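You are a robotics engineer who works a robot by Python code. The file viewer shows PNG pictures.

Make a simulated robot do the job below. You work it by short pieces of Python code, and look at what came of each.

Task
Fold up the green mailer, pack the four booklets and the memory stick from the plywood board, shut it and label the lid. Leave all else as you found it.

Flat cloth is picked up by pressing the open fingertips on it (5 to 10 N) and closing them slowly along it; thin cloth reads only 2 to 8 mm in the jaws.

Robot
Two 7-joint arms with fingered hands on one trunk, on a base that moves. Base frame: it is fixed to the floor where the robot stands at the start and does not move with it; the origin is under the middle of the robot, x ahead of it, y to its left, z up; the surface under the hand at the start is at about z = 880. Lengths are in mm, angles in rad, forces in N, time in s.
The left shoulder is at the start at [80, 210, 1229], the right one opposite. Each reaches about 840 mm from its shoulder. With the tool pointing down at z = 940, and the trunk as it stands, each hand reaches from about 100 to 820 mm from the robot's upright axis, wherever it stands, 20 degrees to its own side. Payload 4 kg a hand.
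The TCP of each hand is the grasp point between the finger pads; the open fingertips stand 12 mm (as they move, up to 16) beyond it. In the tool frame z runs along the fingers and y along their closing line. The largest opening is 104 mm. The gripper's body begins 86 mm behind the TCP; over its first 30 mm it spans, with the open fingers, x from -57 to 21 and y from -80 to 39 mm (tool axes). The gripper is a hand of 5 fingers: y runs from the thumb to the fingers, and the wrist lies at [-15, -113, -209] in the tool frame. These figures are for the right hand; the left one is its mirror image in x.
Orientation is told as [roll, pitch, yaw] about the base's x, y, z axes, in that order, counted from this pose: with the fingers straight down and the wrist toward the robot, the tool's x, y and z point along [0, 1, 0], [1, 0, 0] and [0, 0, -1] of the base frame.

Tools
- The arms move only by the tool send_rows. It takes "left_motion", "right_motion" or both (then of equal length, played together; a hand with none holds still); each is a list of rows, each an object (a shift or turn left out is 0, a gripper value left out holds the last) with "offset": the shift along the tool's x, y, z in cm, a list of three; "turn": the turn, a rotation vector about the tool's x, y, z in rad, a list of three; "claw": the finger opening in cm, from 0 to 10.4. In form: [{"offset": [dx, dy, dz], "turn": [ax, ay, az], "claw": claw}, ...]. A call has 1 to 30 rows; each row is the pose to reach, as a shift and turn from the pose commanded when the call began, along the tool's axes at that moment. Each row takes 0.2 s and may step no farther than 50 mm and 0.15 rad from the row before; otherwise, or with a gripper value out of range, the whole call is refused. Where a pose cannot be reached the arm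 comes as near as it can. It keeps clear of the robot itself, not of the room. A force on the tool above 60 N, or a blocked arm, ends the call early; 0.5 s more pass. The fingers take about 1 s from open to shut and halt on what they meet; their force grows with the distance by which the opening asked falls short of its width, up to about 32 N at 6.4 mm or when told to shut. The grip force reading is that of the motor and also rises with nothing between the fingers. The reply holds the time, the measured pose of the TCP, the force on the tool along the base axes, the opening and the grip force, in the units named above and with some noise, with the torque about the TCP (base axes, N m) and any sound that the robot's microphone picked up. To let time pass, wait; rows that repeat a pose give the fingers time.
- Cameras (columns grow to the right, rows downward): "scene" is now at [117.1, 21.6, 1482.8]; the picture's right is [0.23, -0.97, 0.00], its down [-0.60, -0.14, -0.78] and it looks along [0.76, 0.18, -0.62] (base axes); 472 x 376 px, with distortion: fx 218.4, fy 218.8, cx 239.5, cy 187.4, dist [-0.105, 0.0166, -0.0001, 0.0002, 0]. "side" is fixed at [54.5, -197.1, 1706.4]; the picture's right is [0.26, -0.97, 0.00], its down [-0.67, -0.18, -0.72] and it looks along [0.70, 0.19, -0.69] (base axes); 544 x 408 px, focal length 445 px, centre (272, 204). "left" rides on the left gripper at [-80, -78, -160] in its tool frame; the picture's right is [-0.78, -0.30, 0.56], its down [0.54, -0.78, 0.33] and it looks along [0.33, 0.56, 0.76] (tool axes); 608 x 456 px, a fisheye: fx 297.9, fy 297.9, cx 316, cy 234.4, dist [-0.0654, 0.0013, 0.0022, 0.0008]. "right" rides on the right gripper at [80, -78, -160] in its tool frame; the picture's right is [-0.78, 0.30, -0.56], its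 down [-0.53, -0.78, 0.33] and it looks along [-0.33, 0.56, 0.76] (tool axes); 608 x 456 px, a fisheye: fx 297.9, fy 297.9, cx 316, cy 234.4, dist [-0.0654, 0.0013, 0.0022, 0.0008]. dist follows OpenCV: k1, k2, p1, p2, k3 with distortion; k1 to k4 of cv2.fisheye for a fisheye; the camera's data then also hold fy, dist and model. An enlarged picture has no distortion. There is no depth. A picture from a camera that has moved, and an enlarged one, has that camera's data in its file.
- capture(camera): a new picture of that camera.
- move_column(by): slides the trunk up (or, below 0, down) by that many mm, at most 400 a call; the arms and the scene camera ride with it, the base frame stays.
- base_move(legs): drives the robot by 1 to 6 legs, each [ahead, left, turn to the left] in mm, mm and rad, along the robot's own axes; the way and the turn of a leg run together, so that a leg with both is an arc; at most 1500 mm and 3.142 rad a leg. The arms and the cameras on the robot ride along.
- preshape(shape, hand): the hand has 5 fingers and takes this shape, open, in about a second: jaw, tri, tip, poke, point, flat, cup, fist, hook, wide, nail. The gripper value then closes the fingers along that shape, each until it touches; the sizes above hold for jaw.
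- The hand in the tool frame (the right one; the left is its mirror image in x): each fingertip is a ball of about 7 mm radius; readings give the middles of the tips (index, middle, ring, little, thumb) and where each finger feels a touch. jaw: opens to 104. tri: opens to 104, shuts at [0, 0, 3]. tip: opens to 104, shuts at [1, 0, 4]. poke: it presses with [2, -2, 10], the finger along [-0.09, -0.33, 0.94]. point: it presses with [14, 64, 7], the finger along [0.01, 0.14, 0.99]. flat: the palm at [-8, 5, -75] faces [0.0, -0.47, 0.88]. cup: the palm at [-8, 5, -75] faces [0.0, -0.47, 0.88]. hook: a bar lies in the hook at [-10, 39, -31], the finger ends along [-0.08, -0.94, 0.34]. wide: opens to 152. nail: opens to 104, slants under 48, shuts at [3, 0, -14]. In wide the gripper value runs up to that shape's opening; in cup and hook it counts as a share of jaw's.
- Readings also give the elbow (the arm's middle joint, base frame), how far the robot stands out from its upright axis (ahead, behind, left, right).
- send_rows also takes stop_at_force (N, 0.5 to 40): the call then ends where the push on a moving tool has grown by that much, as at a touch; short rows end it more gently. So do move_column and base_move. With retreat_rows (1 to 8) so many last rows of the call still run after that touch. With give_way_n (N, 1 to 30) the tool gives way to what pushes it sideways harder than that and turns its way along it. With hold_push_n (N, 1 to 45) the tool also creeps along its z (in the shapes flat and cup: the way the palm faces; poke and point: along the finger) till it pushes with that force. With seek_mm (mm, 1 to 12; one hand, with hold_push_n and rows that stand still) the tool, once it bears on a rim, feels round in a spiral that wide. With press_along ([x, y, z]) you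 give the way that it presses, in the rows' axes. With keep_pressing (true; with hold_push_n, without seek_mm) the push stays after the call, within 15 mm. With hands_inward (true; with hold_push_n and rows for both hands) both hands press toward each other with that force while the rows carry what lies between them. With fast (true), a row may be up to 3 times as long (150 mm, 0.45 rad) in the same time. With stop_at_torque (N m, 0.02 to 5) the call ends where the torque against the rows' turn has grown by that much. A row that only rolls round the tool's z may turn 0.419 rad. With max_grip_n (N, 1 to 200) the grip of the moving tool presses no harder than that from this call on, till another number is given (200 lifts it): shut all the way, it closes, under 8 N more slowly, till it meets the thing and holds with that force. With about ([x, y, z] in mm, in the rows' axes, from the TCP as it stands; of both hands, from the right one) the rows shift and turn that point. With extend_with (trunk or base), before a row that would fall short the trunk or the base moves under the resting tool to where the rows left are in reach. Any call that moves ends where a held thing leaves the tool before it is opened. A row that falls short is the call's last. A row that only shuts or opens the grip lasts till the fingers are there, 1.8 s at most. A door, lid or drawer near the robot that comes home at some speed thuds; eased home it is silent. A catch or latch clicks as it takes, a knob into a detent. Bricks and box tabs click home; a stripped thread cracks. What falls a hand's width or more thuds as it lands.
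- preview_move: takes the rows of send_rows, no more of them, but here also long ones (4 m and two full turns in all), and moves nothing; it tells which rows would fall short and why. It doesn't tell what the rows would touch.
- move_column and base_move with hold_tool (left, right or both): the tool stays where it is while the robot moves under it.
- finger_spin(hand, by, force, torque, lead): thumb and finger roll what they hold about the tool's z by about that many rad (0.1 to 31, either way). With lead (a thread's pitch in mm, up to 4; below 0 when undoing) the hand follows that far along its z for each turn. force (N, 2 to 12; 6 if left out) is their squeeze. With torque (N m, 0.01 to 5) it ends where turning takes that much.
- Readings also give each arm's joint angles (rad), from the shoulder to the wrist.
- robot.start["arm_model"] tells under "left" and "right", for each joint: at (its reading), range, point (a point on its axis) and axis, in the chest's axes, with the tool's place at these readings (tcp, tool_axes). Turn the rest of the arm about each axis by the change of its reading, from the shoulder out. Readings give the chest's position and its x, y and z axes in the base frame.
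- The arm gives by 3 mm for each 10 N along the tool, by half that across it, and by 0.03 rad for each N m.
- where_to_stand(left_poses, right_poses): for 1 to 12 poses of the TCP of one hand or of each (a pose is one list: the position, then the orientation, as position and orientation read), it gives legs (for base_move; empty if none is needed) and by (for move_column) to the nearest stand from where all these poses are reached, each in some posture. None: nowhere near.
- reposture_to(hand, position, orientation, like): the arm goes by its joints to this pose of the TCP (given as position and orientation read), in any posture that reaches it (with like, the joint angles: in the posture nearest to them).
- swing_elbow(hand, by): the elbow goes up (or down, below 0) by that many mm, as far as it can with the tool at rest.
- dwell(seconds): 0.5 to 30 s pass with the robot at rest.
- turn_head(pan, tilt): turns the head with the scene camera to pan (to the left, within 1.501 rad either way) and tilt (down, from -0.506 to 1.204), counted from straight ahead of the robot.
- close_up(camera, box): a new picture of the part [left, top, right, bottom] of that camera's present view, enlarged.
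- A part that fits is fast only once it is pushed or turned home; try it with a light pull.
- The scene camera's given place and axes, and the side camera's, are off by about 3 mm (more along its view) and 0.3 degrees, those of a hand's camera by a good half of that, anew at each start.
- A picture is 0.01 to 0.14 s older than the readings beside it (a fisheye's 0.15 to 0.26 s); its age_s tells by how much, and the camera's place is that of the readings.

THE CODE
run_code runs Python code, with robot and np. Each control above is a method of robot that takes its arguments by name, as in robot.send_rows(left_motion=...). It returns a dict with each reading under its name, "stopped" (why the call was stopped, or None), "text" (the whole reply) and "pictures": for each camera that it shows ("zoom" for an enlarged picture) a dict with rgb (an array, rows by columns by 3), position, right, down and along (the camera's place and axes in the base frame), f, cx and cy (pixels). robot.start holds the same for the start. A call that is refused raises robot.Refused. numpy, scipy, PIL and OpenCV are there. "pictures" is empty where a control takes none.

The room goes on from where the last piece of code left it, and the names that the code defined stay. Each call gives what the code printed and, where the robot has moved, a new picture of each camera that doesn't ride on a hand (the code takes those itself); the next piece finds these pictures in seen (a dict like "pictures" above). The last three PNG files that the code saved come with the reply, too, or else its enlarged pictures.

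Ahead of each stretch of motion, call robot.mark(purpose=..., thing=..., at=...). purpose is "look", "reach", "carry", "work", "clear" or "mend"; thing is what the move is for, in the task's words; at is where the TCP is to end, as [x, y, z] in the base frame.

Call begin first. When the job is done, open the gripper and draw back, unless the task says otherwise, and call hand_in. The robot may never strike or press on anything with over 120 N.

Request:
begin()

```text
The code runs in /workdir/runs/start0.
time_s: 0.0
left_position: [354.2, 316.5, 993.7]
left_orientation: [-0.001, 0.002, 0.001]
left_wrist_force: [-0.3, 0.2, 0.2]
left_moment: [-0.02, 0.0, -0.01]
left_width: 103.8
left_gripper_force: 0.1
left_shape: jaw
left_fingertips: [[-5.8, 57.6, 2.5], [10.2, 59.5, 4.5], [28.7, 60.0, -0.1], [43.1, 56.9, -18.4], [0.2, -58.5, 2.0]]
left_joint angles: [0.792, 0.279, -0.15, 2.328, 0.454, -2.011, -0.316]
left_elbow: [119.2, 256.4, 935.0]
right_position: [557.7, 10.3, 1041.5]
right_orientation: [-0.001, 0.001, 0.0]
right_wrist_force: [0.2, -0.4, -0.4]
right_moment: [-0.04, 0.02, 0.05]
right_width: 103.7
right_gripper_force: 0.1
right_shape: jaw
right_fingertips: [[5.5, 57.7, 2.9], [-11.0, 59.2, 3.7], [-28.1, 59.6, -0.4], [-43.1, 58.3, -18.6], [0.3, -59.1, 2.2]]
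right_joint angles: [-0.597, 0.89, 0.124, 1.478, -0.391, -1.751, 0.297]
right_elbow: [263.7, -83.6, 1028.0]
trunk travel left (down, up): [-604.0, 236.0]
robot x, y, heading: [-2.5, 4.3, 0.005]
stands out: [634.0, 270.0, 380.0, 298.0]
chest position: [2.5, 1.3, 1229.8]
chest axes: [[1.0, 0.0, -0.0022], [0.0, 1.0, -0.001], [0.0022, 0.001, 1.0]]
head pan, tilt: [0.234, 0.667]
at 0 s; pictures: scene, side
```

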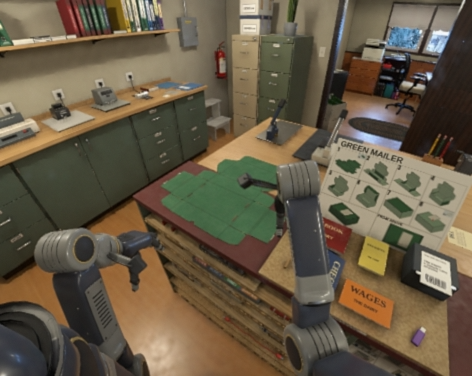

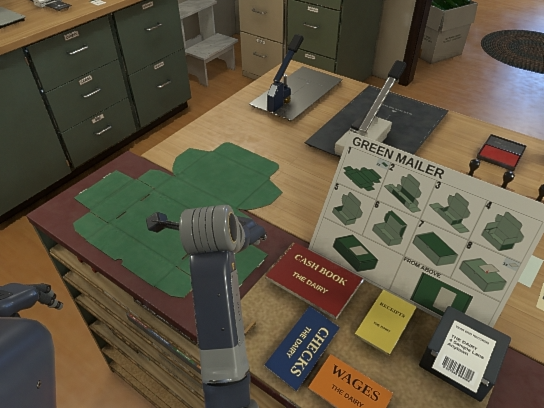

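```python
from PIL import Image
import numpy as np, cv2, json
print(robot.start.keys())
print(json.dumps(robot.start['arm_model'])[:4000])
def save(p,name,scale=1):
    im=Image.fromarray(p['rgb'].astype(np.uint8))
    if scale!=1: im=im.resize((int(im.width*scale),int(im.height*scale)),Image.LANCZOS)
    im.save(name)
r=robot.close_up(camera='side',box=[305,125,544,330])
z=r['pictures']['zoom']; print(z['rgb'].shape,{k:v for k,v in z.items() if k!='rgb'})
save(z,'a.png',2)
r=robot.close_up(camera='side',box=[60,130,300,310])
save(r['pictures']['zoom'],'b.png',2)
r=robot.close_up(camera='scene',box=[300,130,472,376])
save(r['pictures']['zoom'],'c.png',2)
```

```text
dict_keys(['stopped', 'text', 'time_s', 'left_position', 'left_orientation', 'left_wrist_force', 'left_moment', 'left_width', 'left_gripper_force', 'left_shape', 'left_fingertips', 'left_joint angles', 'left_elbow', 'right_position', 'right_orientation', 'right_wrist_force', 'right_moment', 'right_width', 'right_gripper_force', 'right_shape', 'right_fingertips', 'right_joint angles', 'right_elbow', 'trunk travel left (down, up)', 'robot x, y, heading', 'stands out', 'chest position', 'chest axes', 'head pan, tilt', 'pictures', 'arm_model'])
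{"left": {"at": [0.79325, 0.2789, -0.14923, 2.32827, 0.45448, -2.01132, -0.31678], "range": [[-1.8675, 1.8675], [-1.15192, 2.16421], [-2.56563, 2.56563], [0.03491, 2.56563], [-2.86234, 2.86234], [-2.00713, 2.00713], [-3.00197, 3.00197]], "point": [[77.1, 208.7, 70.5], [77.3, 208.8, 0.5], [94.9, 226.5, -86.0], [120.4, 256.5, -293.2], [148.0, 272.7, -200.5], [235.1, 330.0, -25.2], [277.4, 330.0, -80.9]], "axis": [[-0.0022, -0.001, 1.0], [0.7126, -0.7015, 0.0009], [-0.1953, -0.1972, 0.9607], [0.6045, -0.7956, -0.0404], [-0.427, -0.2808, -0.8595], [0.248, -0.9505, 0.1873], [-0.6045, -0.0007, 0.7966]], "slides": [false, false, false, false, false, false, false], "tcp": [349.2, 315.2, -234.0], "tool_axes": [[0.0001, 1.0, 0.001], [1.0, -0.0001, 0.0034], [0.0034, 0.001, -1.0]]}, "right": {"at": [-0.59673, 0.88959, 0.12305, 1.47917, -0.39026, -1.75144, 0.29706], "range": [[-1.8675, 1.8675], [-1.15192, 2.16421], [-2.56563, 2.56563], [0.03491, 2.56563], [-2.86234, 2.86234], [-2.00713, 2.00713], [-3.00197, 3.00197]], "point": [[77.1, -211.3, 70.1], [77.3, -211.2, 0.1], [135.2, -171.9, -56.4], [258.8, -85.0, -203.7], [308.5, -65.7, -121.5], [439.2, -6.9, 23.7], [481.5, -6.9, -32.0]], "axis": [[0.0022, 0.001, -1.0], [0.562, -0.8272, 0.0004], [0.644, 0.4372, -0.6278], [0.494, -0.8642, -0.0951], [0.6407, 0.2879, 0.7118], [0.2332, -0.9562, 0.1768], [0.6045, 0.0002, -0.7966]], "slides": [false, false, false, false, false, false, false], "tcp": [553.4, 8.1, -185.1], "tool_axes": [[0.0, 1.0, 0.0002], [1.0, 0.0, 0.0034], [0.0034, 0.0002, -1.0]]}}
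(408, 544, 3) {'position': array([  54.5, -197.1, 1706.4]), 'right': array([ 0.2568, -0.9665,  0.    ]), 'down': array([-0.6674, -0.1773, -0.7233]), 'along': array([ 0.699 ,  0.1858, -0.6905]), 'f': 886.4, 'cx': 2.7, 'cy': 157.2, 'age_s': 0.092}
at 0 s; pictures: a.png, b.png, c.png
```

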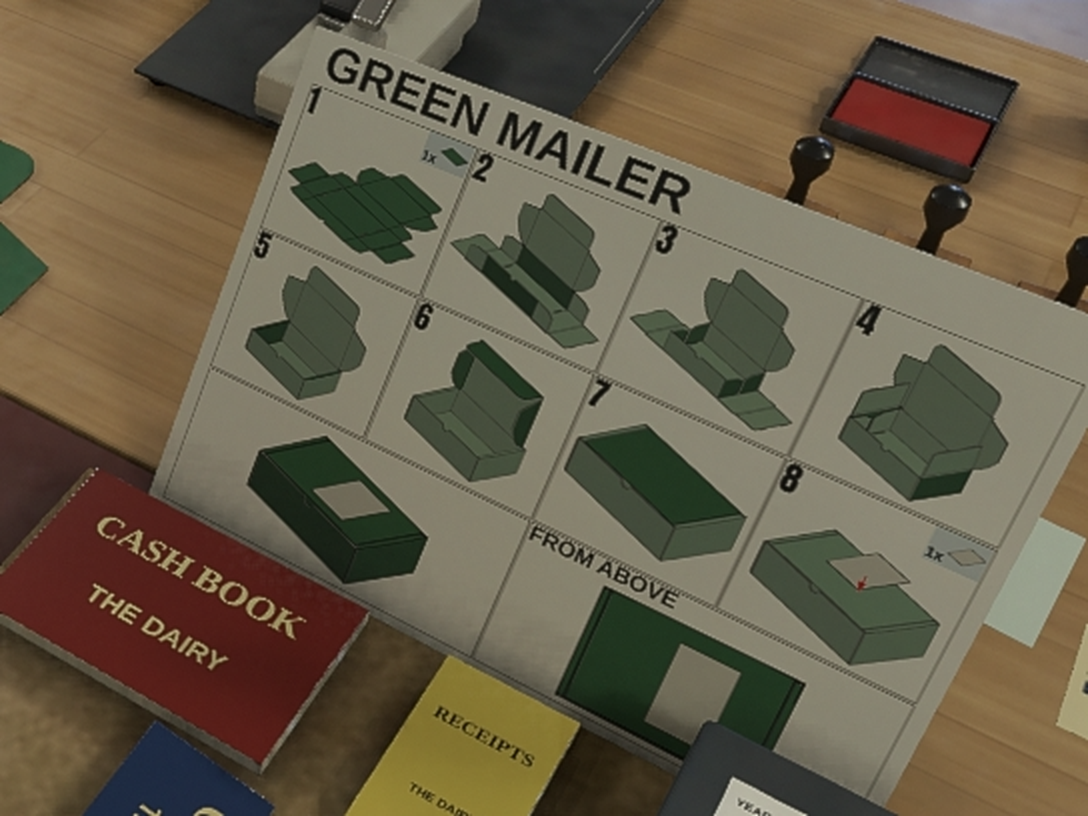

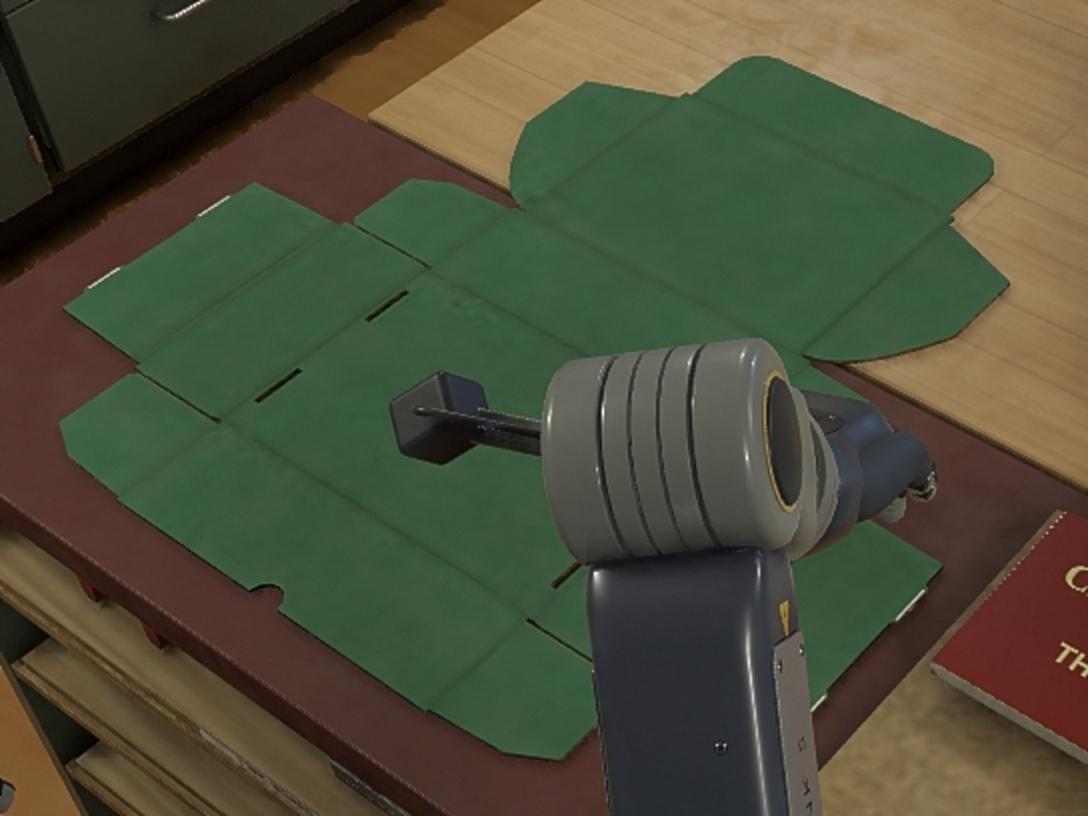

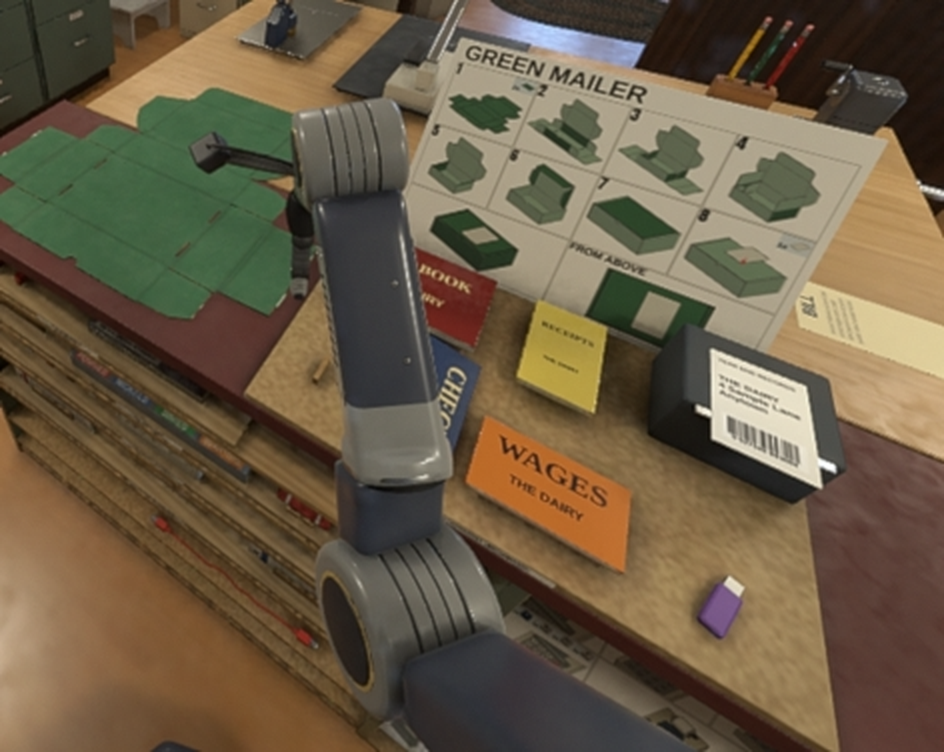

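```python
def zoom(cam,box,name=None,scale=2):
    r=robot.close_up(camera=cam,box=box)
    z=r['pictures']['zoom']
    if name: save(z,name,scale)
    return z
zoom('side',[330,152,430,227],'a.png')
zoom('side',[425,175,535,258],'b.png')
zoom('side',[405,222,525,312],'c.png')
```

```text
at 0 s; pictures: a.png, b.png, c.png
```

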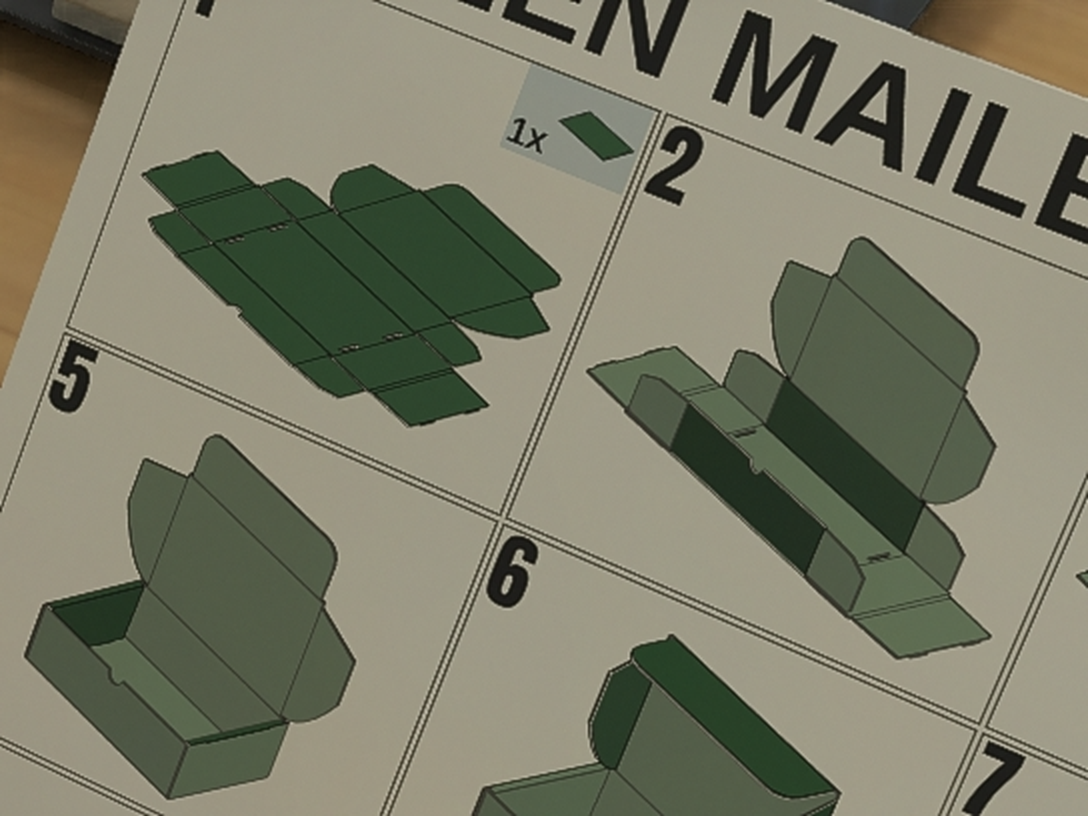

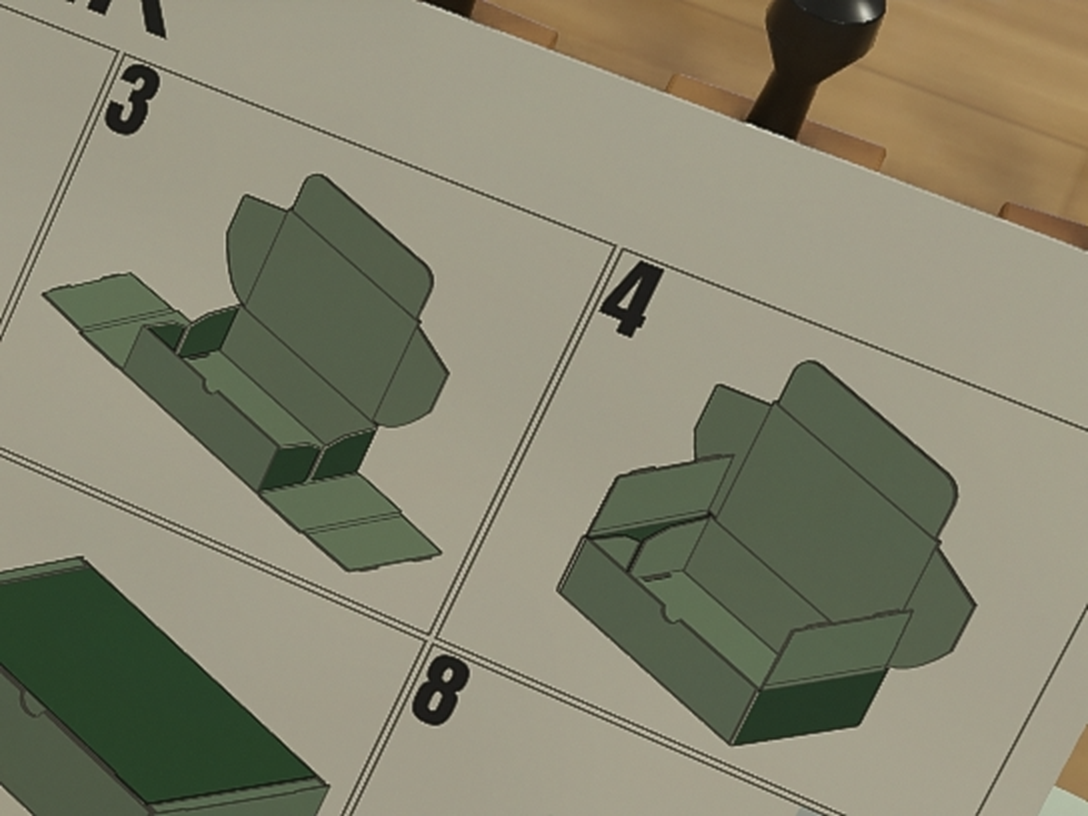

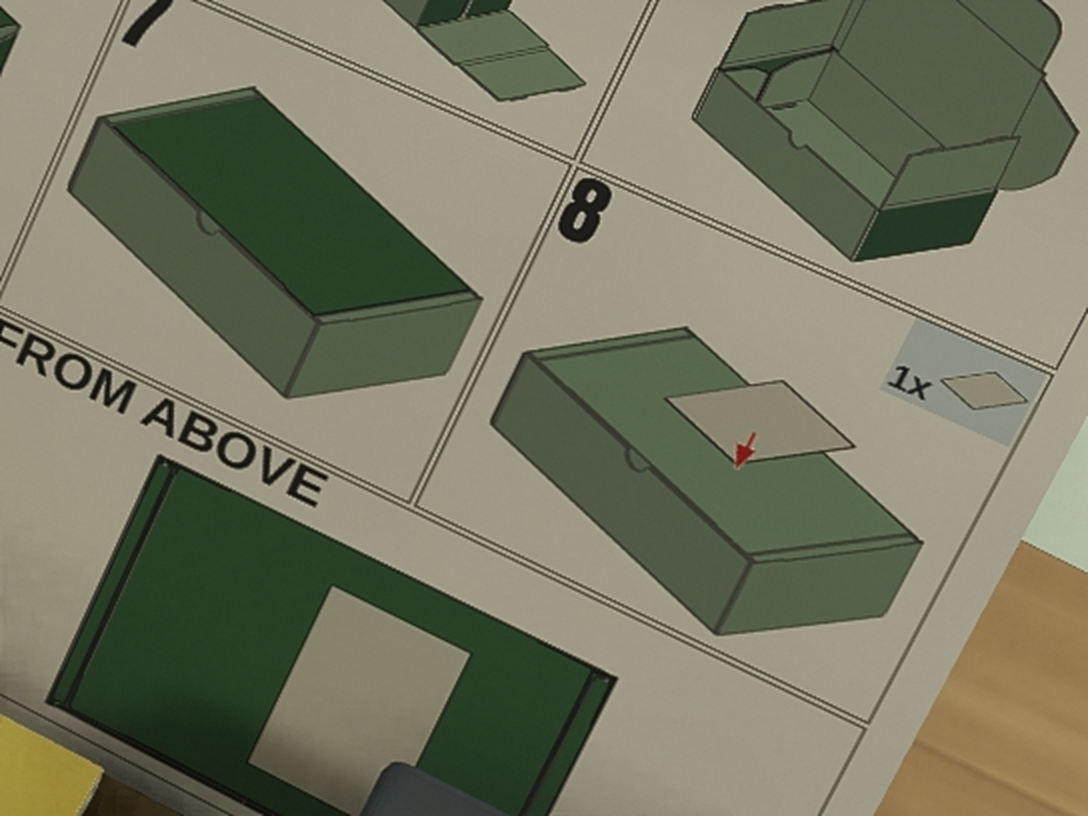

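```python
r=robot.capture(camera='right'); pr0=r['pictures']['right']; save(pr0,'a.png',2)
print({k:v for k,v in pr0.items() if k!='rgb'})
r=robot.capture(camera='left'); pl0=r['pictures']['left']; save(pl0,'b.png',2)
print({k:v for k,v in pl0.items() if k!='rgb'})
zoom('side',[250,230,544,408],'c.png')
```

```text
{'position': array([ 479.8,   89.3, 1202.2]), 'right': array([ 0.2968, -0.7758,  0.5568]), 'down': array([-0.7774, -0.5349, -0.3309]), 'along': array([ 0.5546, -0.3347, -0.7619]), 'f': 297.9, 'cx': 316.0, 'cy': 234.4, 'fy': 297.9, 'dist': array([-0.0654,  0.0013,  0.0022,  0.0008]), 'model': 'fisheye', 'age_s': 0.244}
{'position': array([ 275. ,  237.6, 1152. ]), 'right': array([-0.2963, -0.7769, -0.5555]), 'down': array([-0.7772,  0.5342, -0.3324]), 'along': array([ 0.555 ,  0.3333, -0.7622]), 'f': 297.9, 'cx': 316.0, 'cy': 234.4, 'fy': 297.9, 'dist': array([-0.0654,  0.0013,  0.0022,  0.0008]), 'model': 'fisheye', 'age_s': 0.213}
at 0 s; pictures: a.png, b.png, c.png
```

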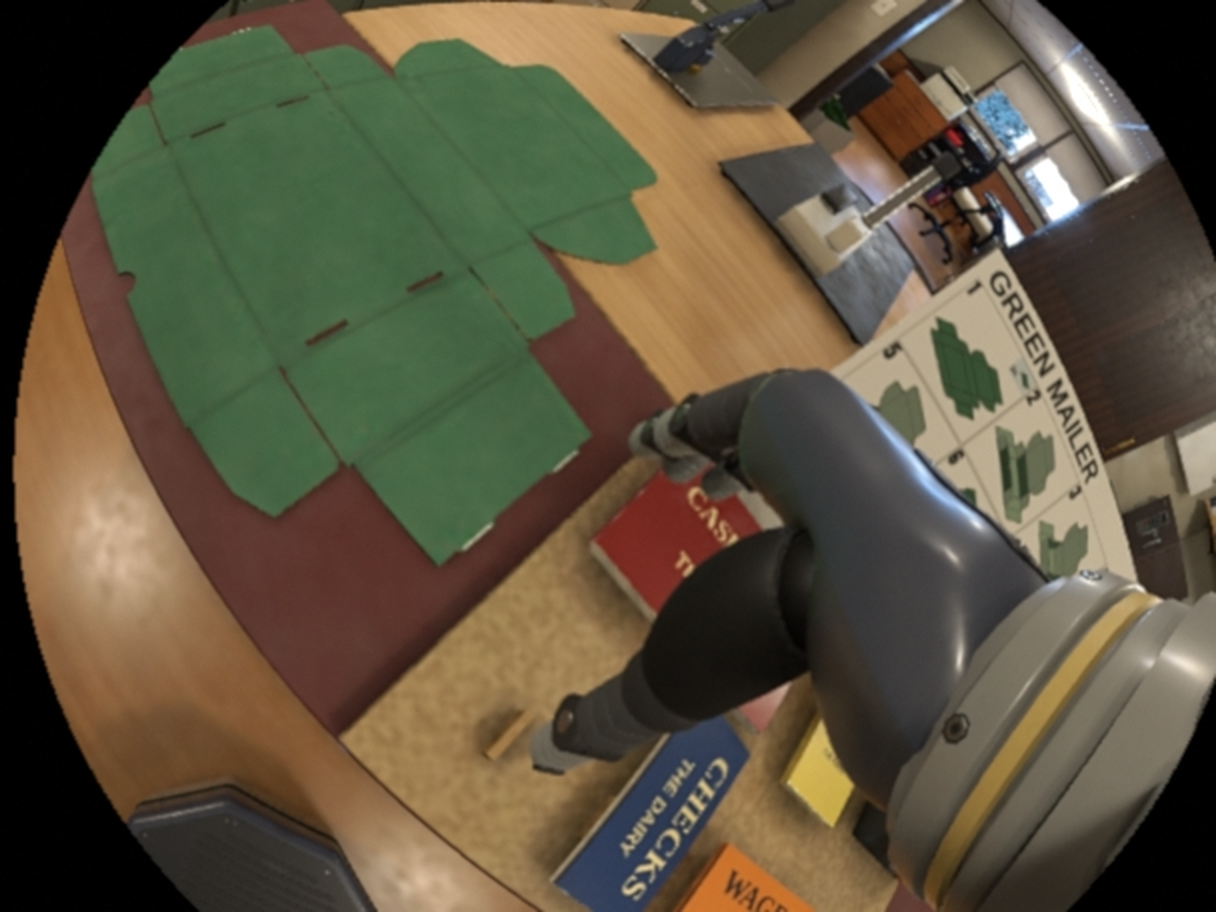

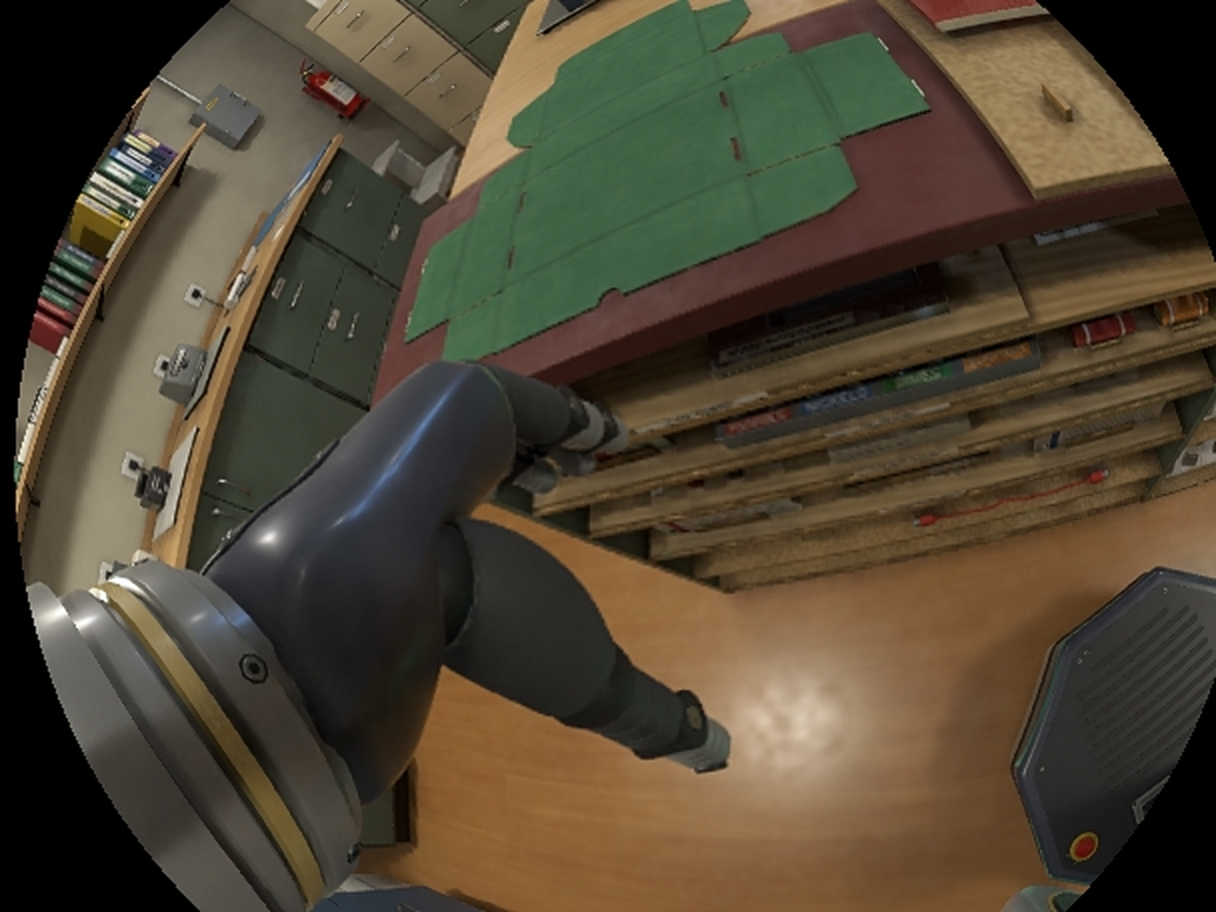

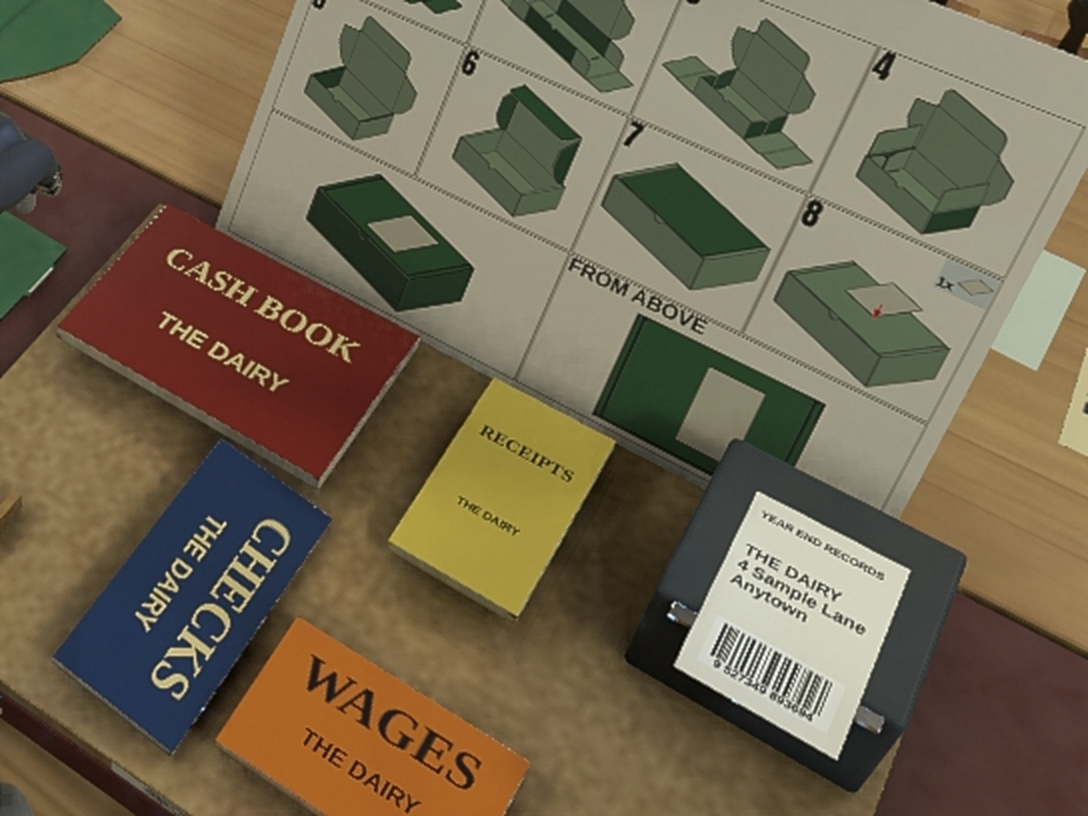

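```python
from scipy.spatial.transform import Rotation as Rot
from PIL import ImageDraw
def ray(p,u,v):
    f=p['f']; fy=p.get('fy',f)
    if p.get('dist') is not None and np.any(p['dist']):
        K=np.array([[f,0,p['cx']],[0,fy,p['cy']],[0,0,1.]])
        pt=np.array([[[u,v]]],float)
        if p.get('model')=='fisheye': x,y=cv2.fisheye.undistortPoints(pt,K,np.array(p['dist'],float))[0,0]
        else: x,y=cv2.undistortPointsIter(pt,K,np.array(p['dist'],float),None,None,(3,100,1e-9))[0,0]
    else: x=(u-p['cx'])/f; y=(v-p['cy'])/fy
    d=x*np.array(p['right'])+y*np.array(p['down'])+np.array(p['along'])
    return np.array(p['position'],float),d/np.linalg.norm(d)
def onz(p,u,v,z):
    o,d=ray(p,u,v); return o+d*(z-o[2])/d[2]
def proj(p,X):
    X=np.atleast_2d(np.array(X,float))-np.array(p['position'])
    c=np.stack([X@p['right'],X@p['down'],X@p['along']],1)
    f=p['f']; fy=p.get('fy',f)
    if p.get('dist') is not None and np.any(p['dist']):
        if p.get('model')=='fisheye':
            r=np.hypot(c[:,0],c[:,1]); th=np.arctan2(r,c[:,2]); k=p['dist']
            td=th*(1+k[0]*th**2+k[1]*th**4+k[2]*th**6+k[3]*th**8)
            return np.stack([p['cx']+f*td*c[:,0]/np.maximum(r,1e-9),p['cy']+fy*td*c[:,1]/np.maximum(r,1e-9)],1)
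        x=c[:,0]/c[:,2]; y=c[:,1]/c[:,2]; k1,k2,p1,p2,k3=p['dist']; r2=x*x+y*y
        rad=1+k1*r2+k2*r2**2+k3*r2**3
        xd=x*rad+2*p1*x*y+p2*(r2+2*x*x); yd=y*rad+p1*(r2+2*y*y)+2*p2*x*y
        return np.stack([p['cx']+f*xd,p['cy']+fy*yd],1)
    return np.stack([p['cx']+f*c[:,0]/c[:,2],p['cy']+fy*c[:,1]/c[:,2]],1)
def tri(obs):
    A=np.zeros((3,3)); b=np.zeros(3); rs=[]
    for p,u,v in obs:
        o,d=ray(p,u,v); M=np.eye(3)-np.outer(d,d); A+=M; b+=M@o; rs.append((o,M))
    X=np.linalg.solve(A,b)
    return X,[round(float(np.linalg.norm(M@(X-o))),1) for o,M in rs]
def ortho(p,x0,x1,y0,y1,z,s=2.0,grid=50,name=None):
    # top view: picture up = +x, picture left = +y
    H=int((x1-x0)*s); W=int((y1-y0)*s)
    xs=x1-(np.arange(H)+0.5)/s; ys=y1-(np.arange(W)+0.5)/s
    XX,YY=np.meshgrid(xs,ys,indexing='ij')
    uv=proj(p,np.stack([XX.ravel(),YY.ravel(),np.full(XX.size,z)],1)).astype(np.float32)
    im=cv2.remap(p['rgb'].astype(np.uint8),uv[:,0].reshape(H,W),uv[:,1].reshape(H,W),cv2.INTER_CUBIC)
    I=Image.fromarray(im)
    if grid:
        D=ImageDraw.Draw(I,'RGBA')
        for x in np.arange(np.ceil(x0/grid)*grid,x1,grid):
            D.line([(0,(x1-x)*s),(W,(x1-x)*s)],fill=(255,255,255,60)); D.text((2,(x1-x)*s),str(int(x)),fill=(255,255,0))
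        for y in np.arange(np.ceil(y0/grid)*grid,y1,grid):
            D.line([((y1-y)*s,0),((y1-y)*s,H)],fill=(255,255,255,60)); D.text(((y1-y)*s+2,2),str(int(y)),fill=(255,255,0))
    if name: I.save(name)
    return I
np.set_printoptions(precision=1,suppress=True,linewidth=150)
zs=zoom('side',[60,130,300,310]); 
zc=zoom('scene',[140,140,300,260],'c.png')
zr=zoom('right',[30,0,350,290],'a.png')
print(zr['rgb'].shape,zc['rgb'].shape)
# slots
for nm,a,b in [('slotL1',(256,403),(191,138)),('slotL2',(300,370),(225,124)),('L3',(366,321),(277,106)),('L4',(408,292),(309,97)),('notch',(251,589),(118,274)),('corner',(941,567),(591,436)),('lidear',(1009,285),(657,246))]:
    print(nm,tri([(zs,a[0]/2,a[1]/2),(pr0,b[0]/2,b[1]/2)]))
```

```text
(608, 608, 3) (376, 472, 3)
slotL1 (array([753.1, 418.2, 856.8]), [0.6, 0.6])
slotL2 (array([786. , 407. , 856.2]), [1.2, 1.2])
L3 (array([829.9, 383. , 862.9]), [2.2, 2.2])
L4 (array([846.4, 359.5, 877. ]), [2.4, 2.4])
notch (array([612.8, 338.1, 874.3]), [0.8, 0.8])
corner (array([711.3, -11.8, 887.6]), [0.5, 0.5])
lidear (array([935.7,   7.3, 886.3]), [0.7, 0.7])
at 0 s; pictures: c.png, a.png
```

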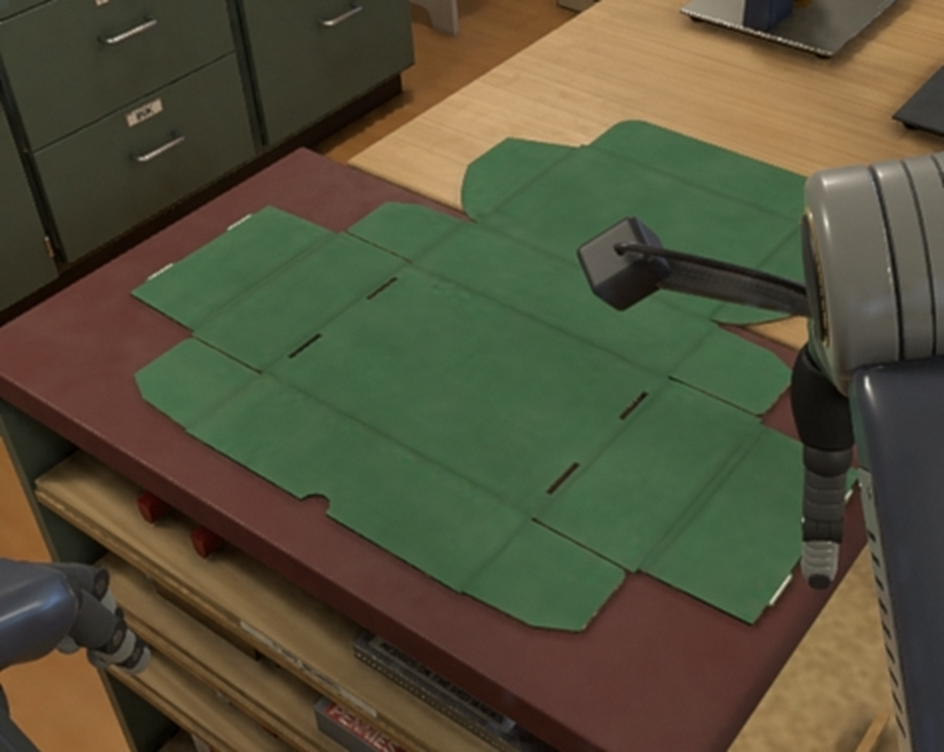

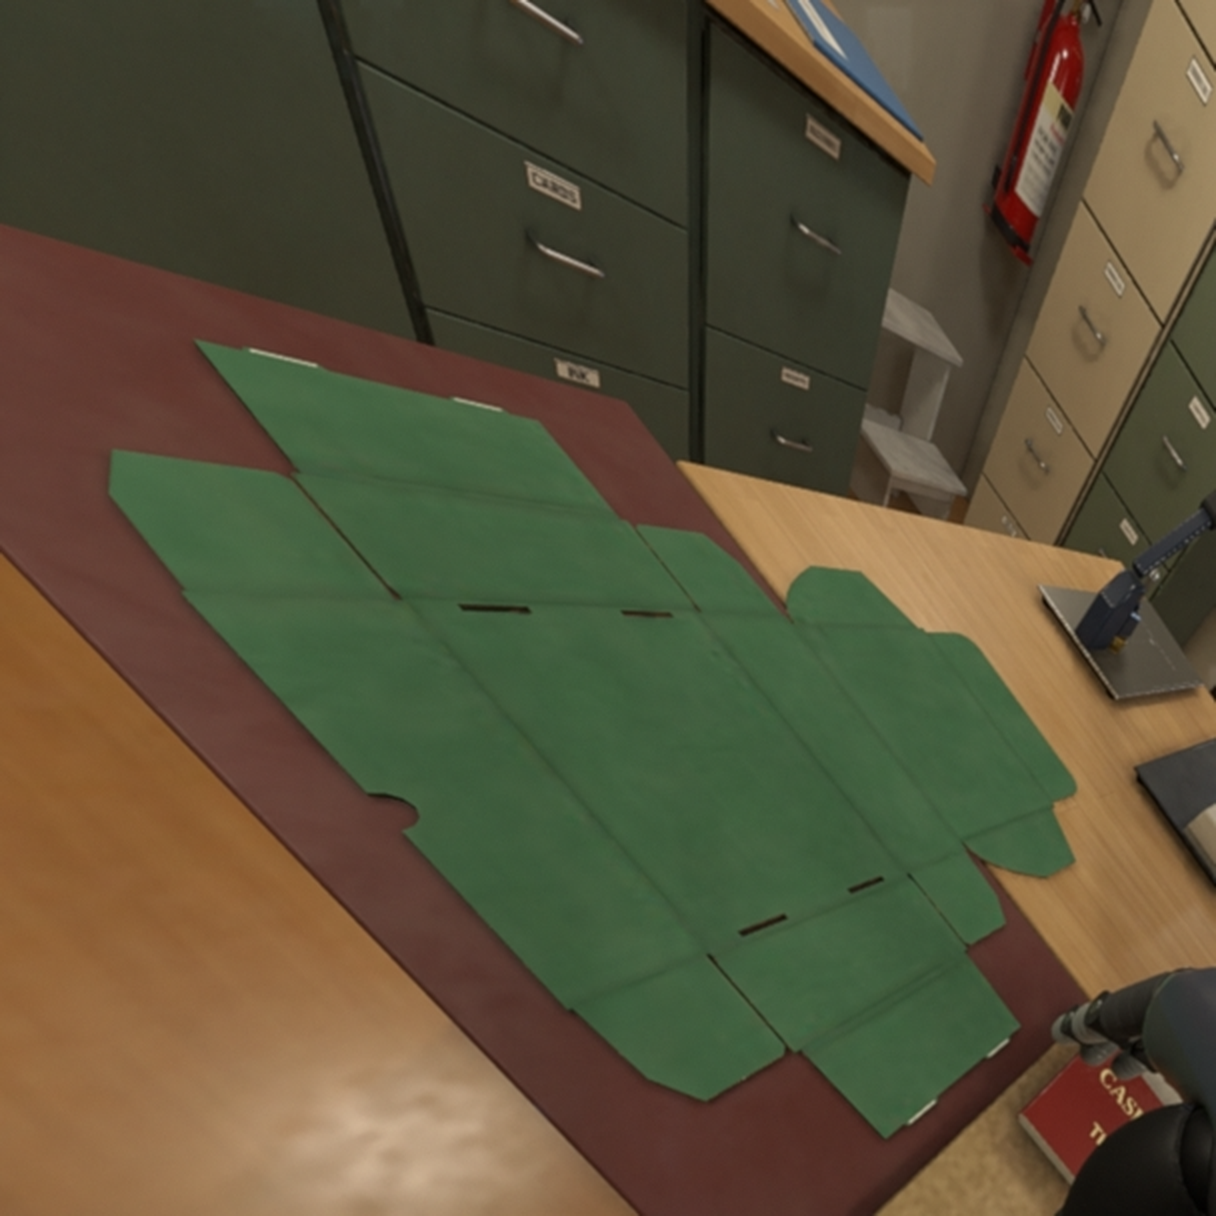

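```python
pts={'slotL1':[(256,403),(290,357),(460,607)],'slotL2':[(300,370),(321,335),(529,610)],'L3':[(366,321),(367,299),(622,613)],'L4':[(408,292),(397,278),(671,615)],
'notchL':[(251,589),(303,497),(369,794)],'notchR':[(279,609),(328,511),(403,833)],'wingL_front':[(64,306),(132,293),(195,340)],'wingL_back':[(254,182),(269,206),(539,419)],
'earFR':[(563,759),(583,631),(707,1100)],'slotR1':[(552,586),(549,493),(740,934)],'cornerFR':[(528,619),(533,520),(709,956)]}
for k,(a,b,c) in pts.items():
    print(k,tri([(zs,a[0]/2,a[1]/2),(zc,b[0]/2,b[1]/2),(zr,c[0]/2,c[1]/2)]), tri([(zs,a[0]/2,a[1]/2),(zc,b[0]/2,b[1]/2)]))
```

```text
slotL1 (array([726.2, 389.5, 892.6]), [4.1, 2.6, 2.5]) (array([699.1, 371.2, 921.8]), [0.3, 0.3])
slotL2 (array([754.8, 377.6, 893.1]), [3.5, 2.0, 2.5]) (array([733.1, 364.1, 915.8]), [0.2, 0.2])
L3 (array([799.2, 358.3, 895.8]), [3.3, 2.1, 3.0]) (array([779.6, 347.7, 915.2]), [0.0, 0.0])
L4 (array([821.3, 341.7, 902.2]), [2.5, 2.1, 2.9]) (array([806.5, 334.2, 917.1]), [0.0, 0.0])
notchL (array([606. , 327.3, 889.3]), [3.3, 2.1, 1.8]) (array([586.6, 313.3, 915.1]), [0.6, 0.6])
notchR (array([596.8, 305.9, 891.3]), [3.3, 2.2, 1.9]) (array([578.7, 293.4, 915.6]), [0.9, 0.9])
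wingL_front (array([773.5, 544.1, 887.1]), [4.0, 3.2, 1.9]) (array([740.5, 515. , 921. ]), [1.1, 1.1])
wingL_back (array([902.6, 488.1, 892. ]), [4.6, 2.7, 2.9]) (array([869.9, 466.9, 920.1]), [1.0, 1.0])
earFR (array([550.9, 131.5, 886.9]), [2.2, 2.2, 1.2]) (array([539.3, 126.3, 903.3]), [0.1, 0.1])
slotR1 (array([640.4, 174.2, 898.4]), [2.0, 1.1, 1.6]) (array([631.1, 170.4, 908.8]), [0.1, 0.1])
cornerFR (array([620.4, 179.1, 893.8]), [2.1, 1.0, 1.5]) (array([611. , 175.3, 904.9]), [0.2, 0.2])
at 0 s; pictures: none, as the robot has not moved
```

```python
zl=zoom('left',[180,0,500,200],'c.png')
ortho(zr,480,1150,-100,620,881,s=1.6,name='a.png')
ortho(zs,480,1150,-100,620,881,s=1.6,name='b.png')
```

```text
at 0 s; pictures: c.png, a.png, b.png
```

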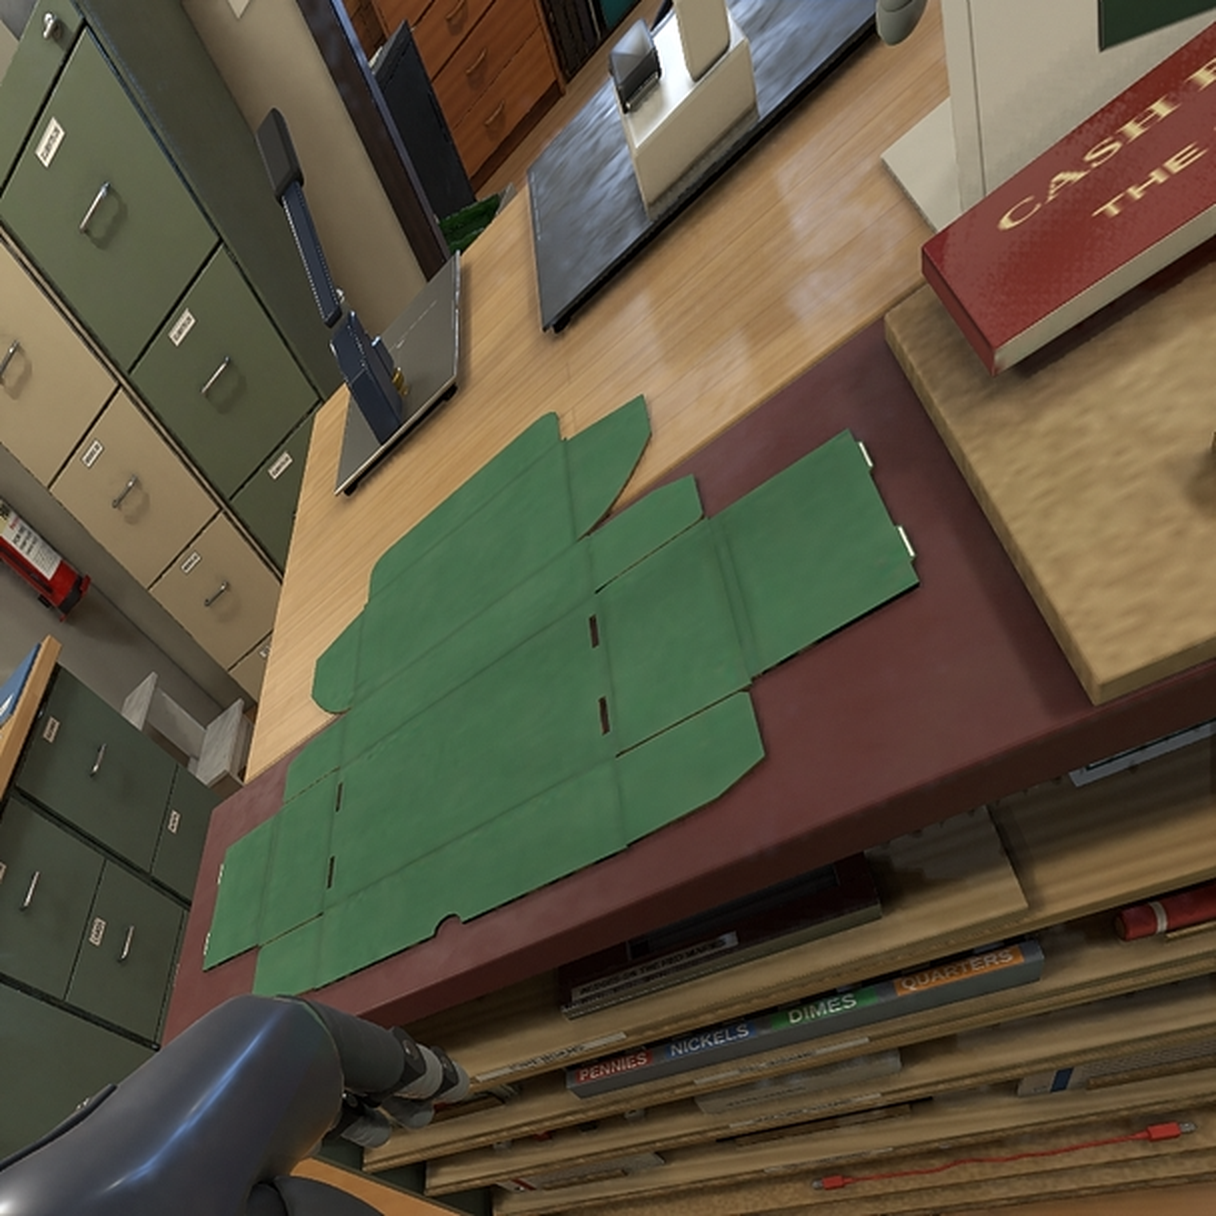

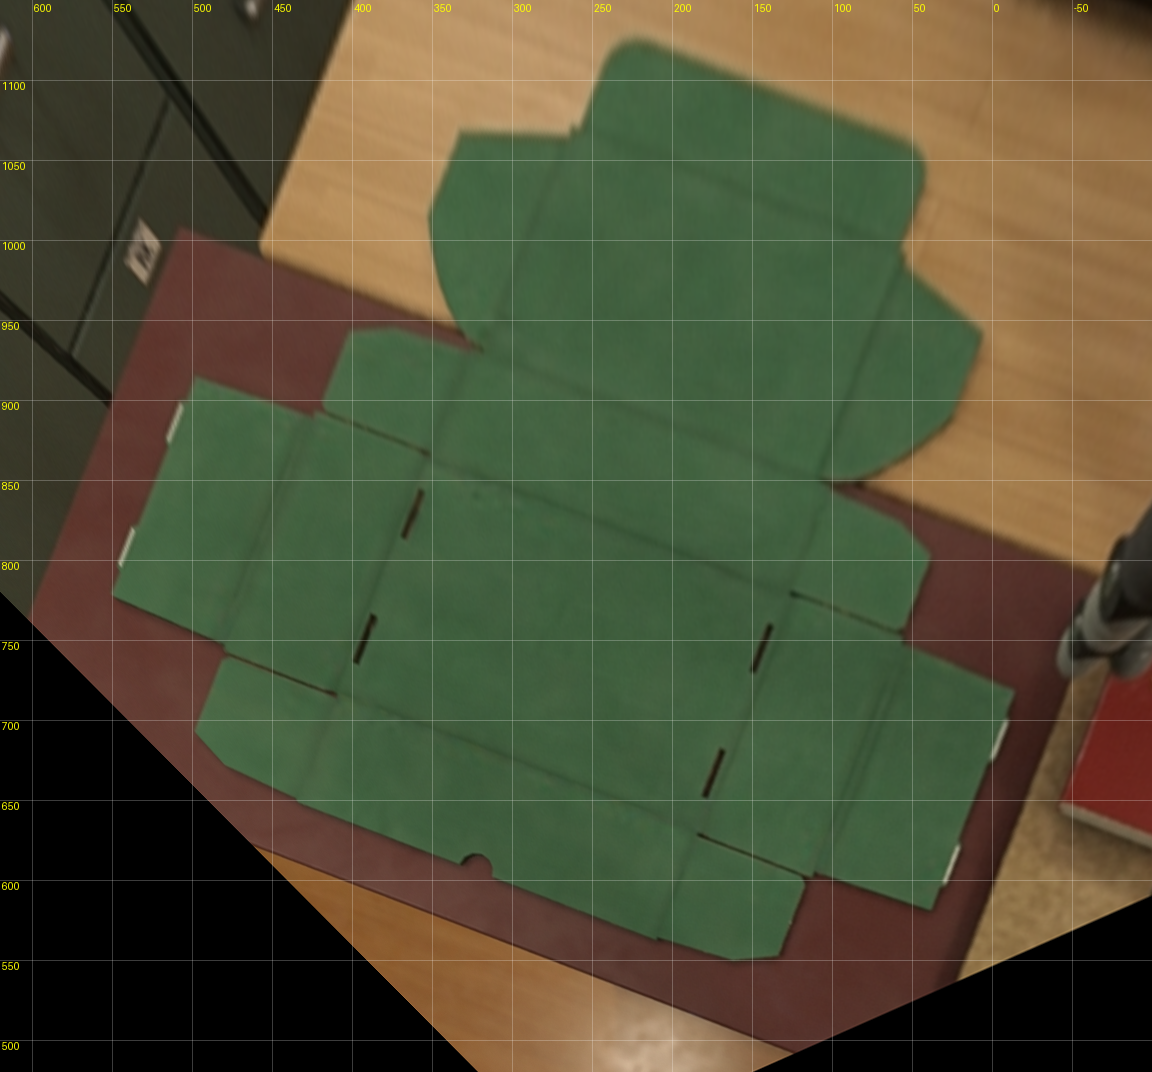

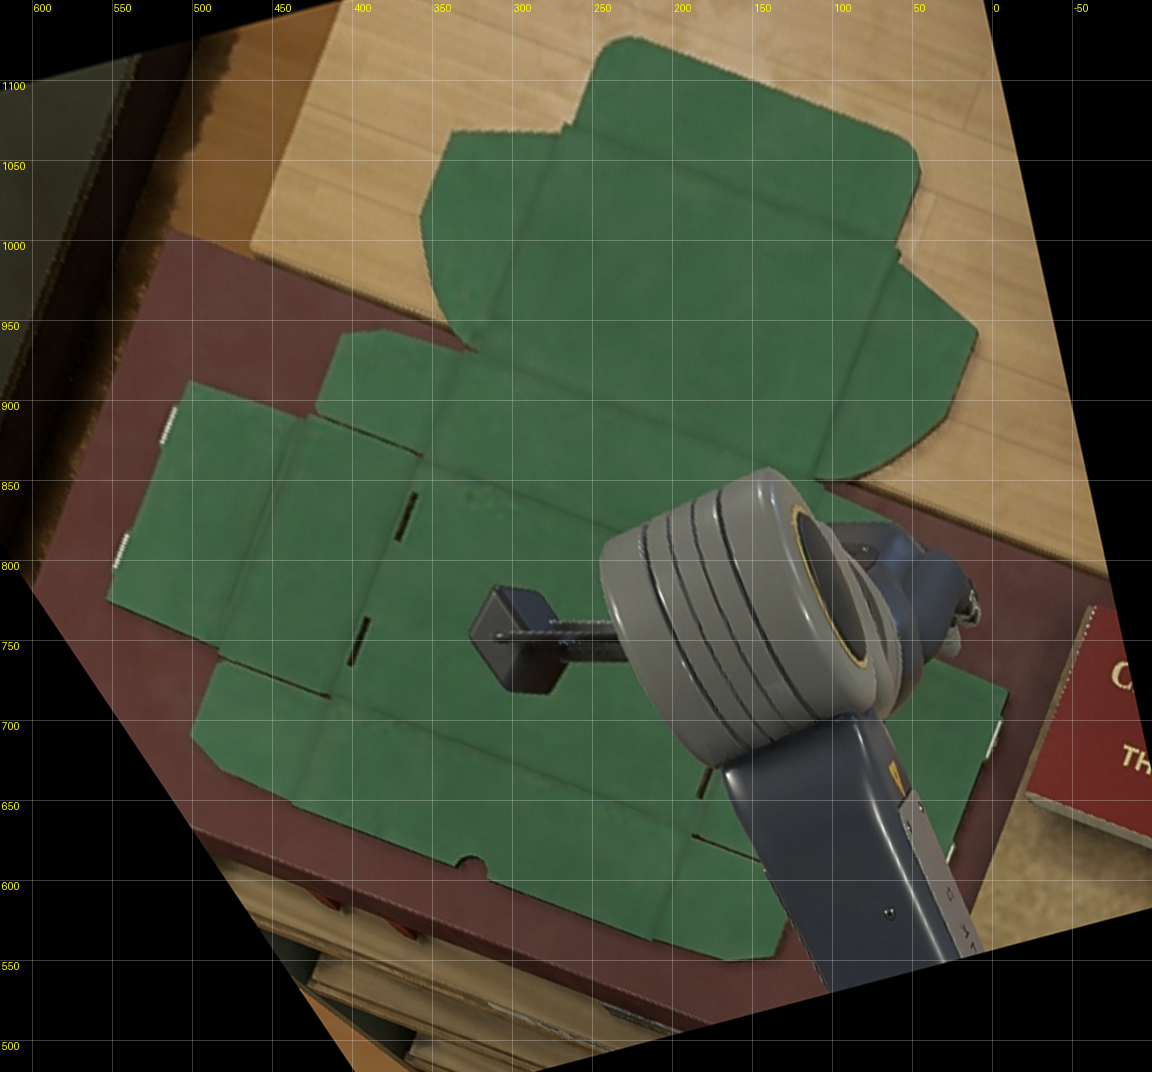

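```python
zoom('left',[400,5,480,85],'a.png')
zoom('left',[320,0,400,50],'b.png')
zoom('right',[190,170,310,290],'c.png')
```

```text
at 0 s; pictures: a.png, b.png, c.png
```

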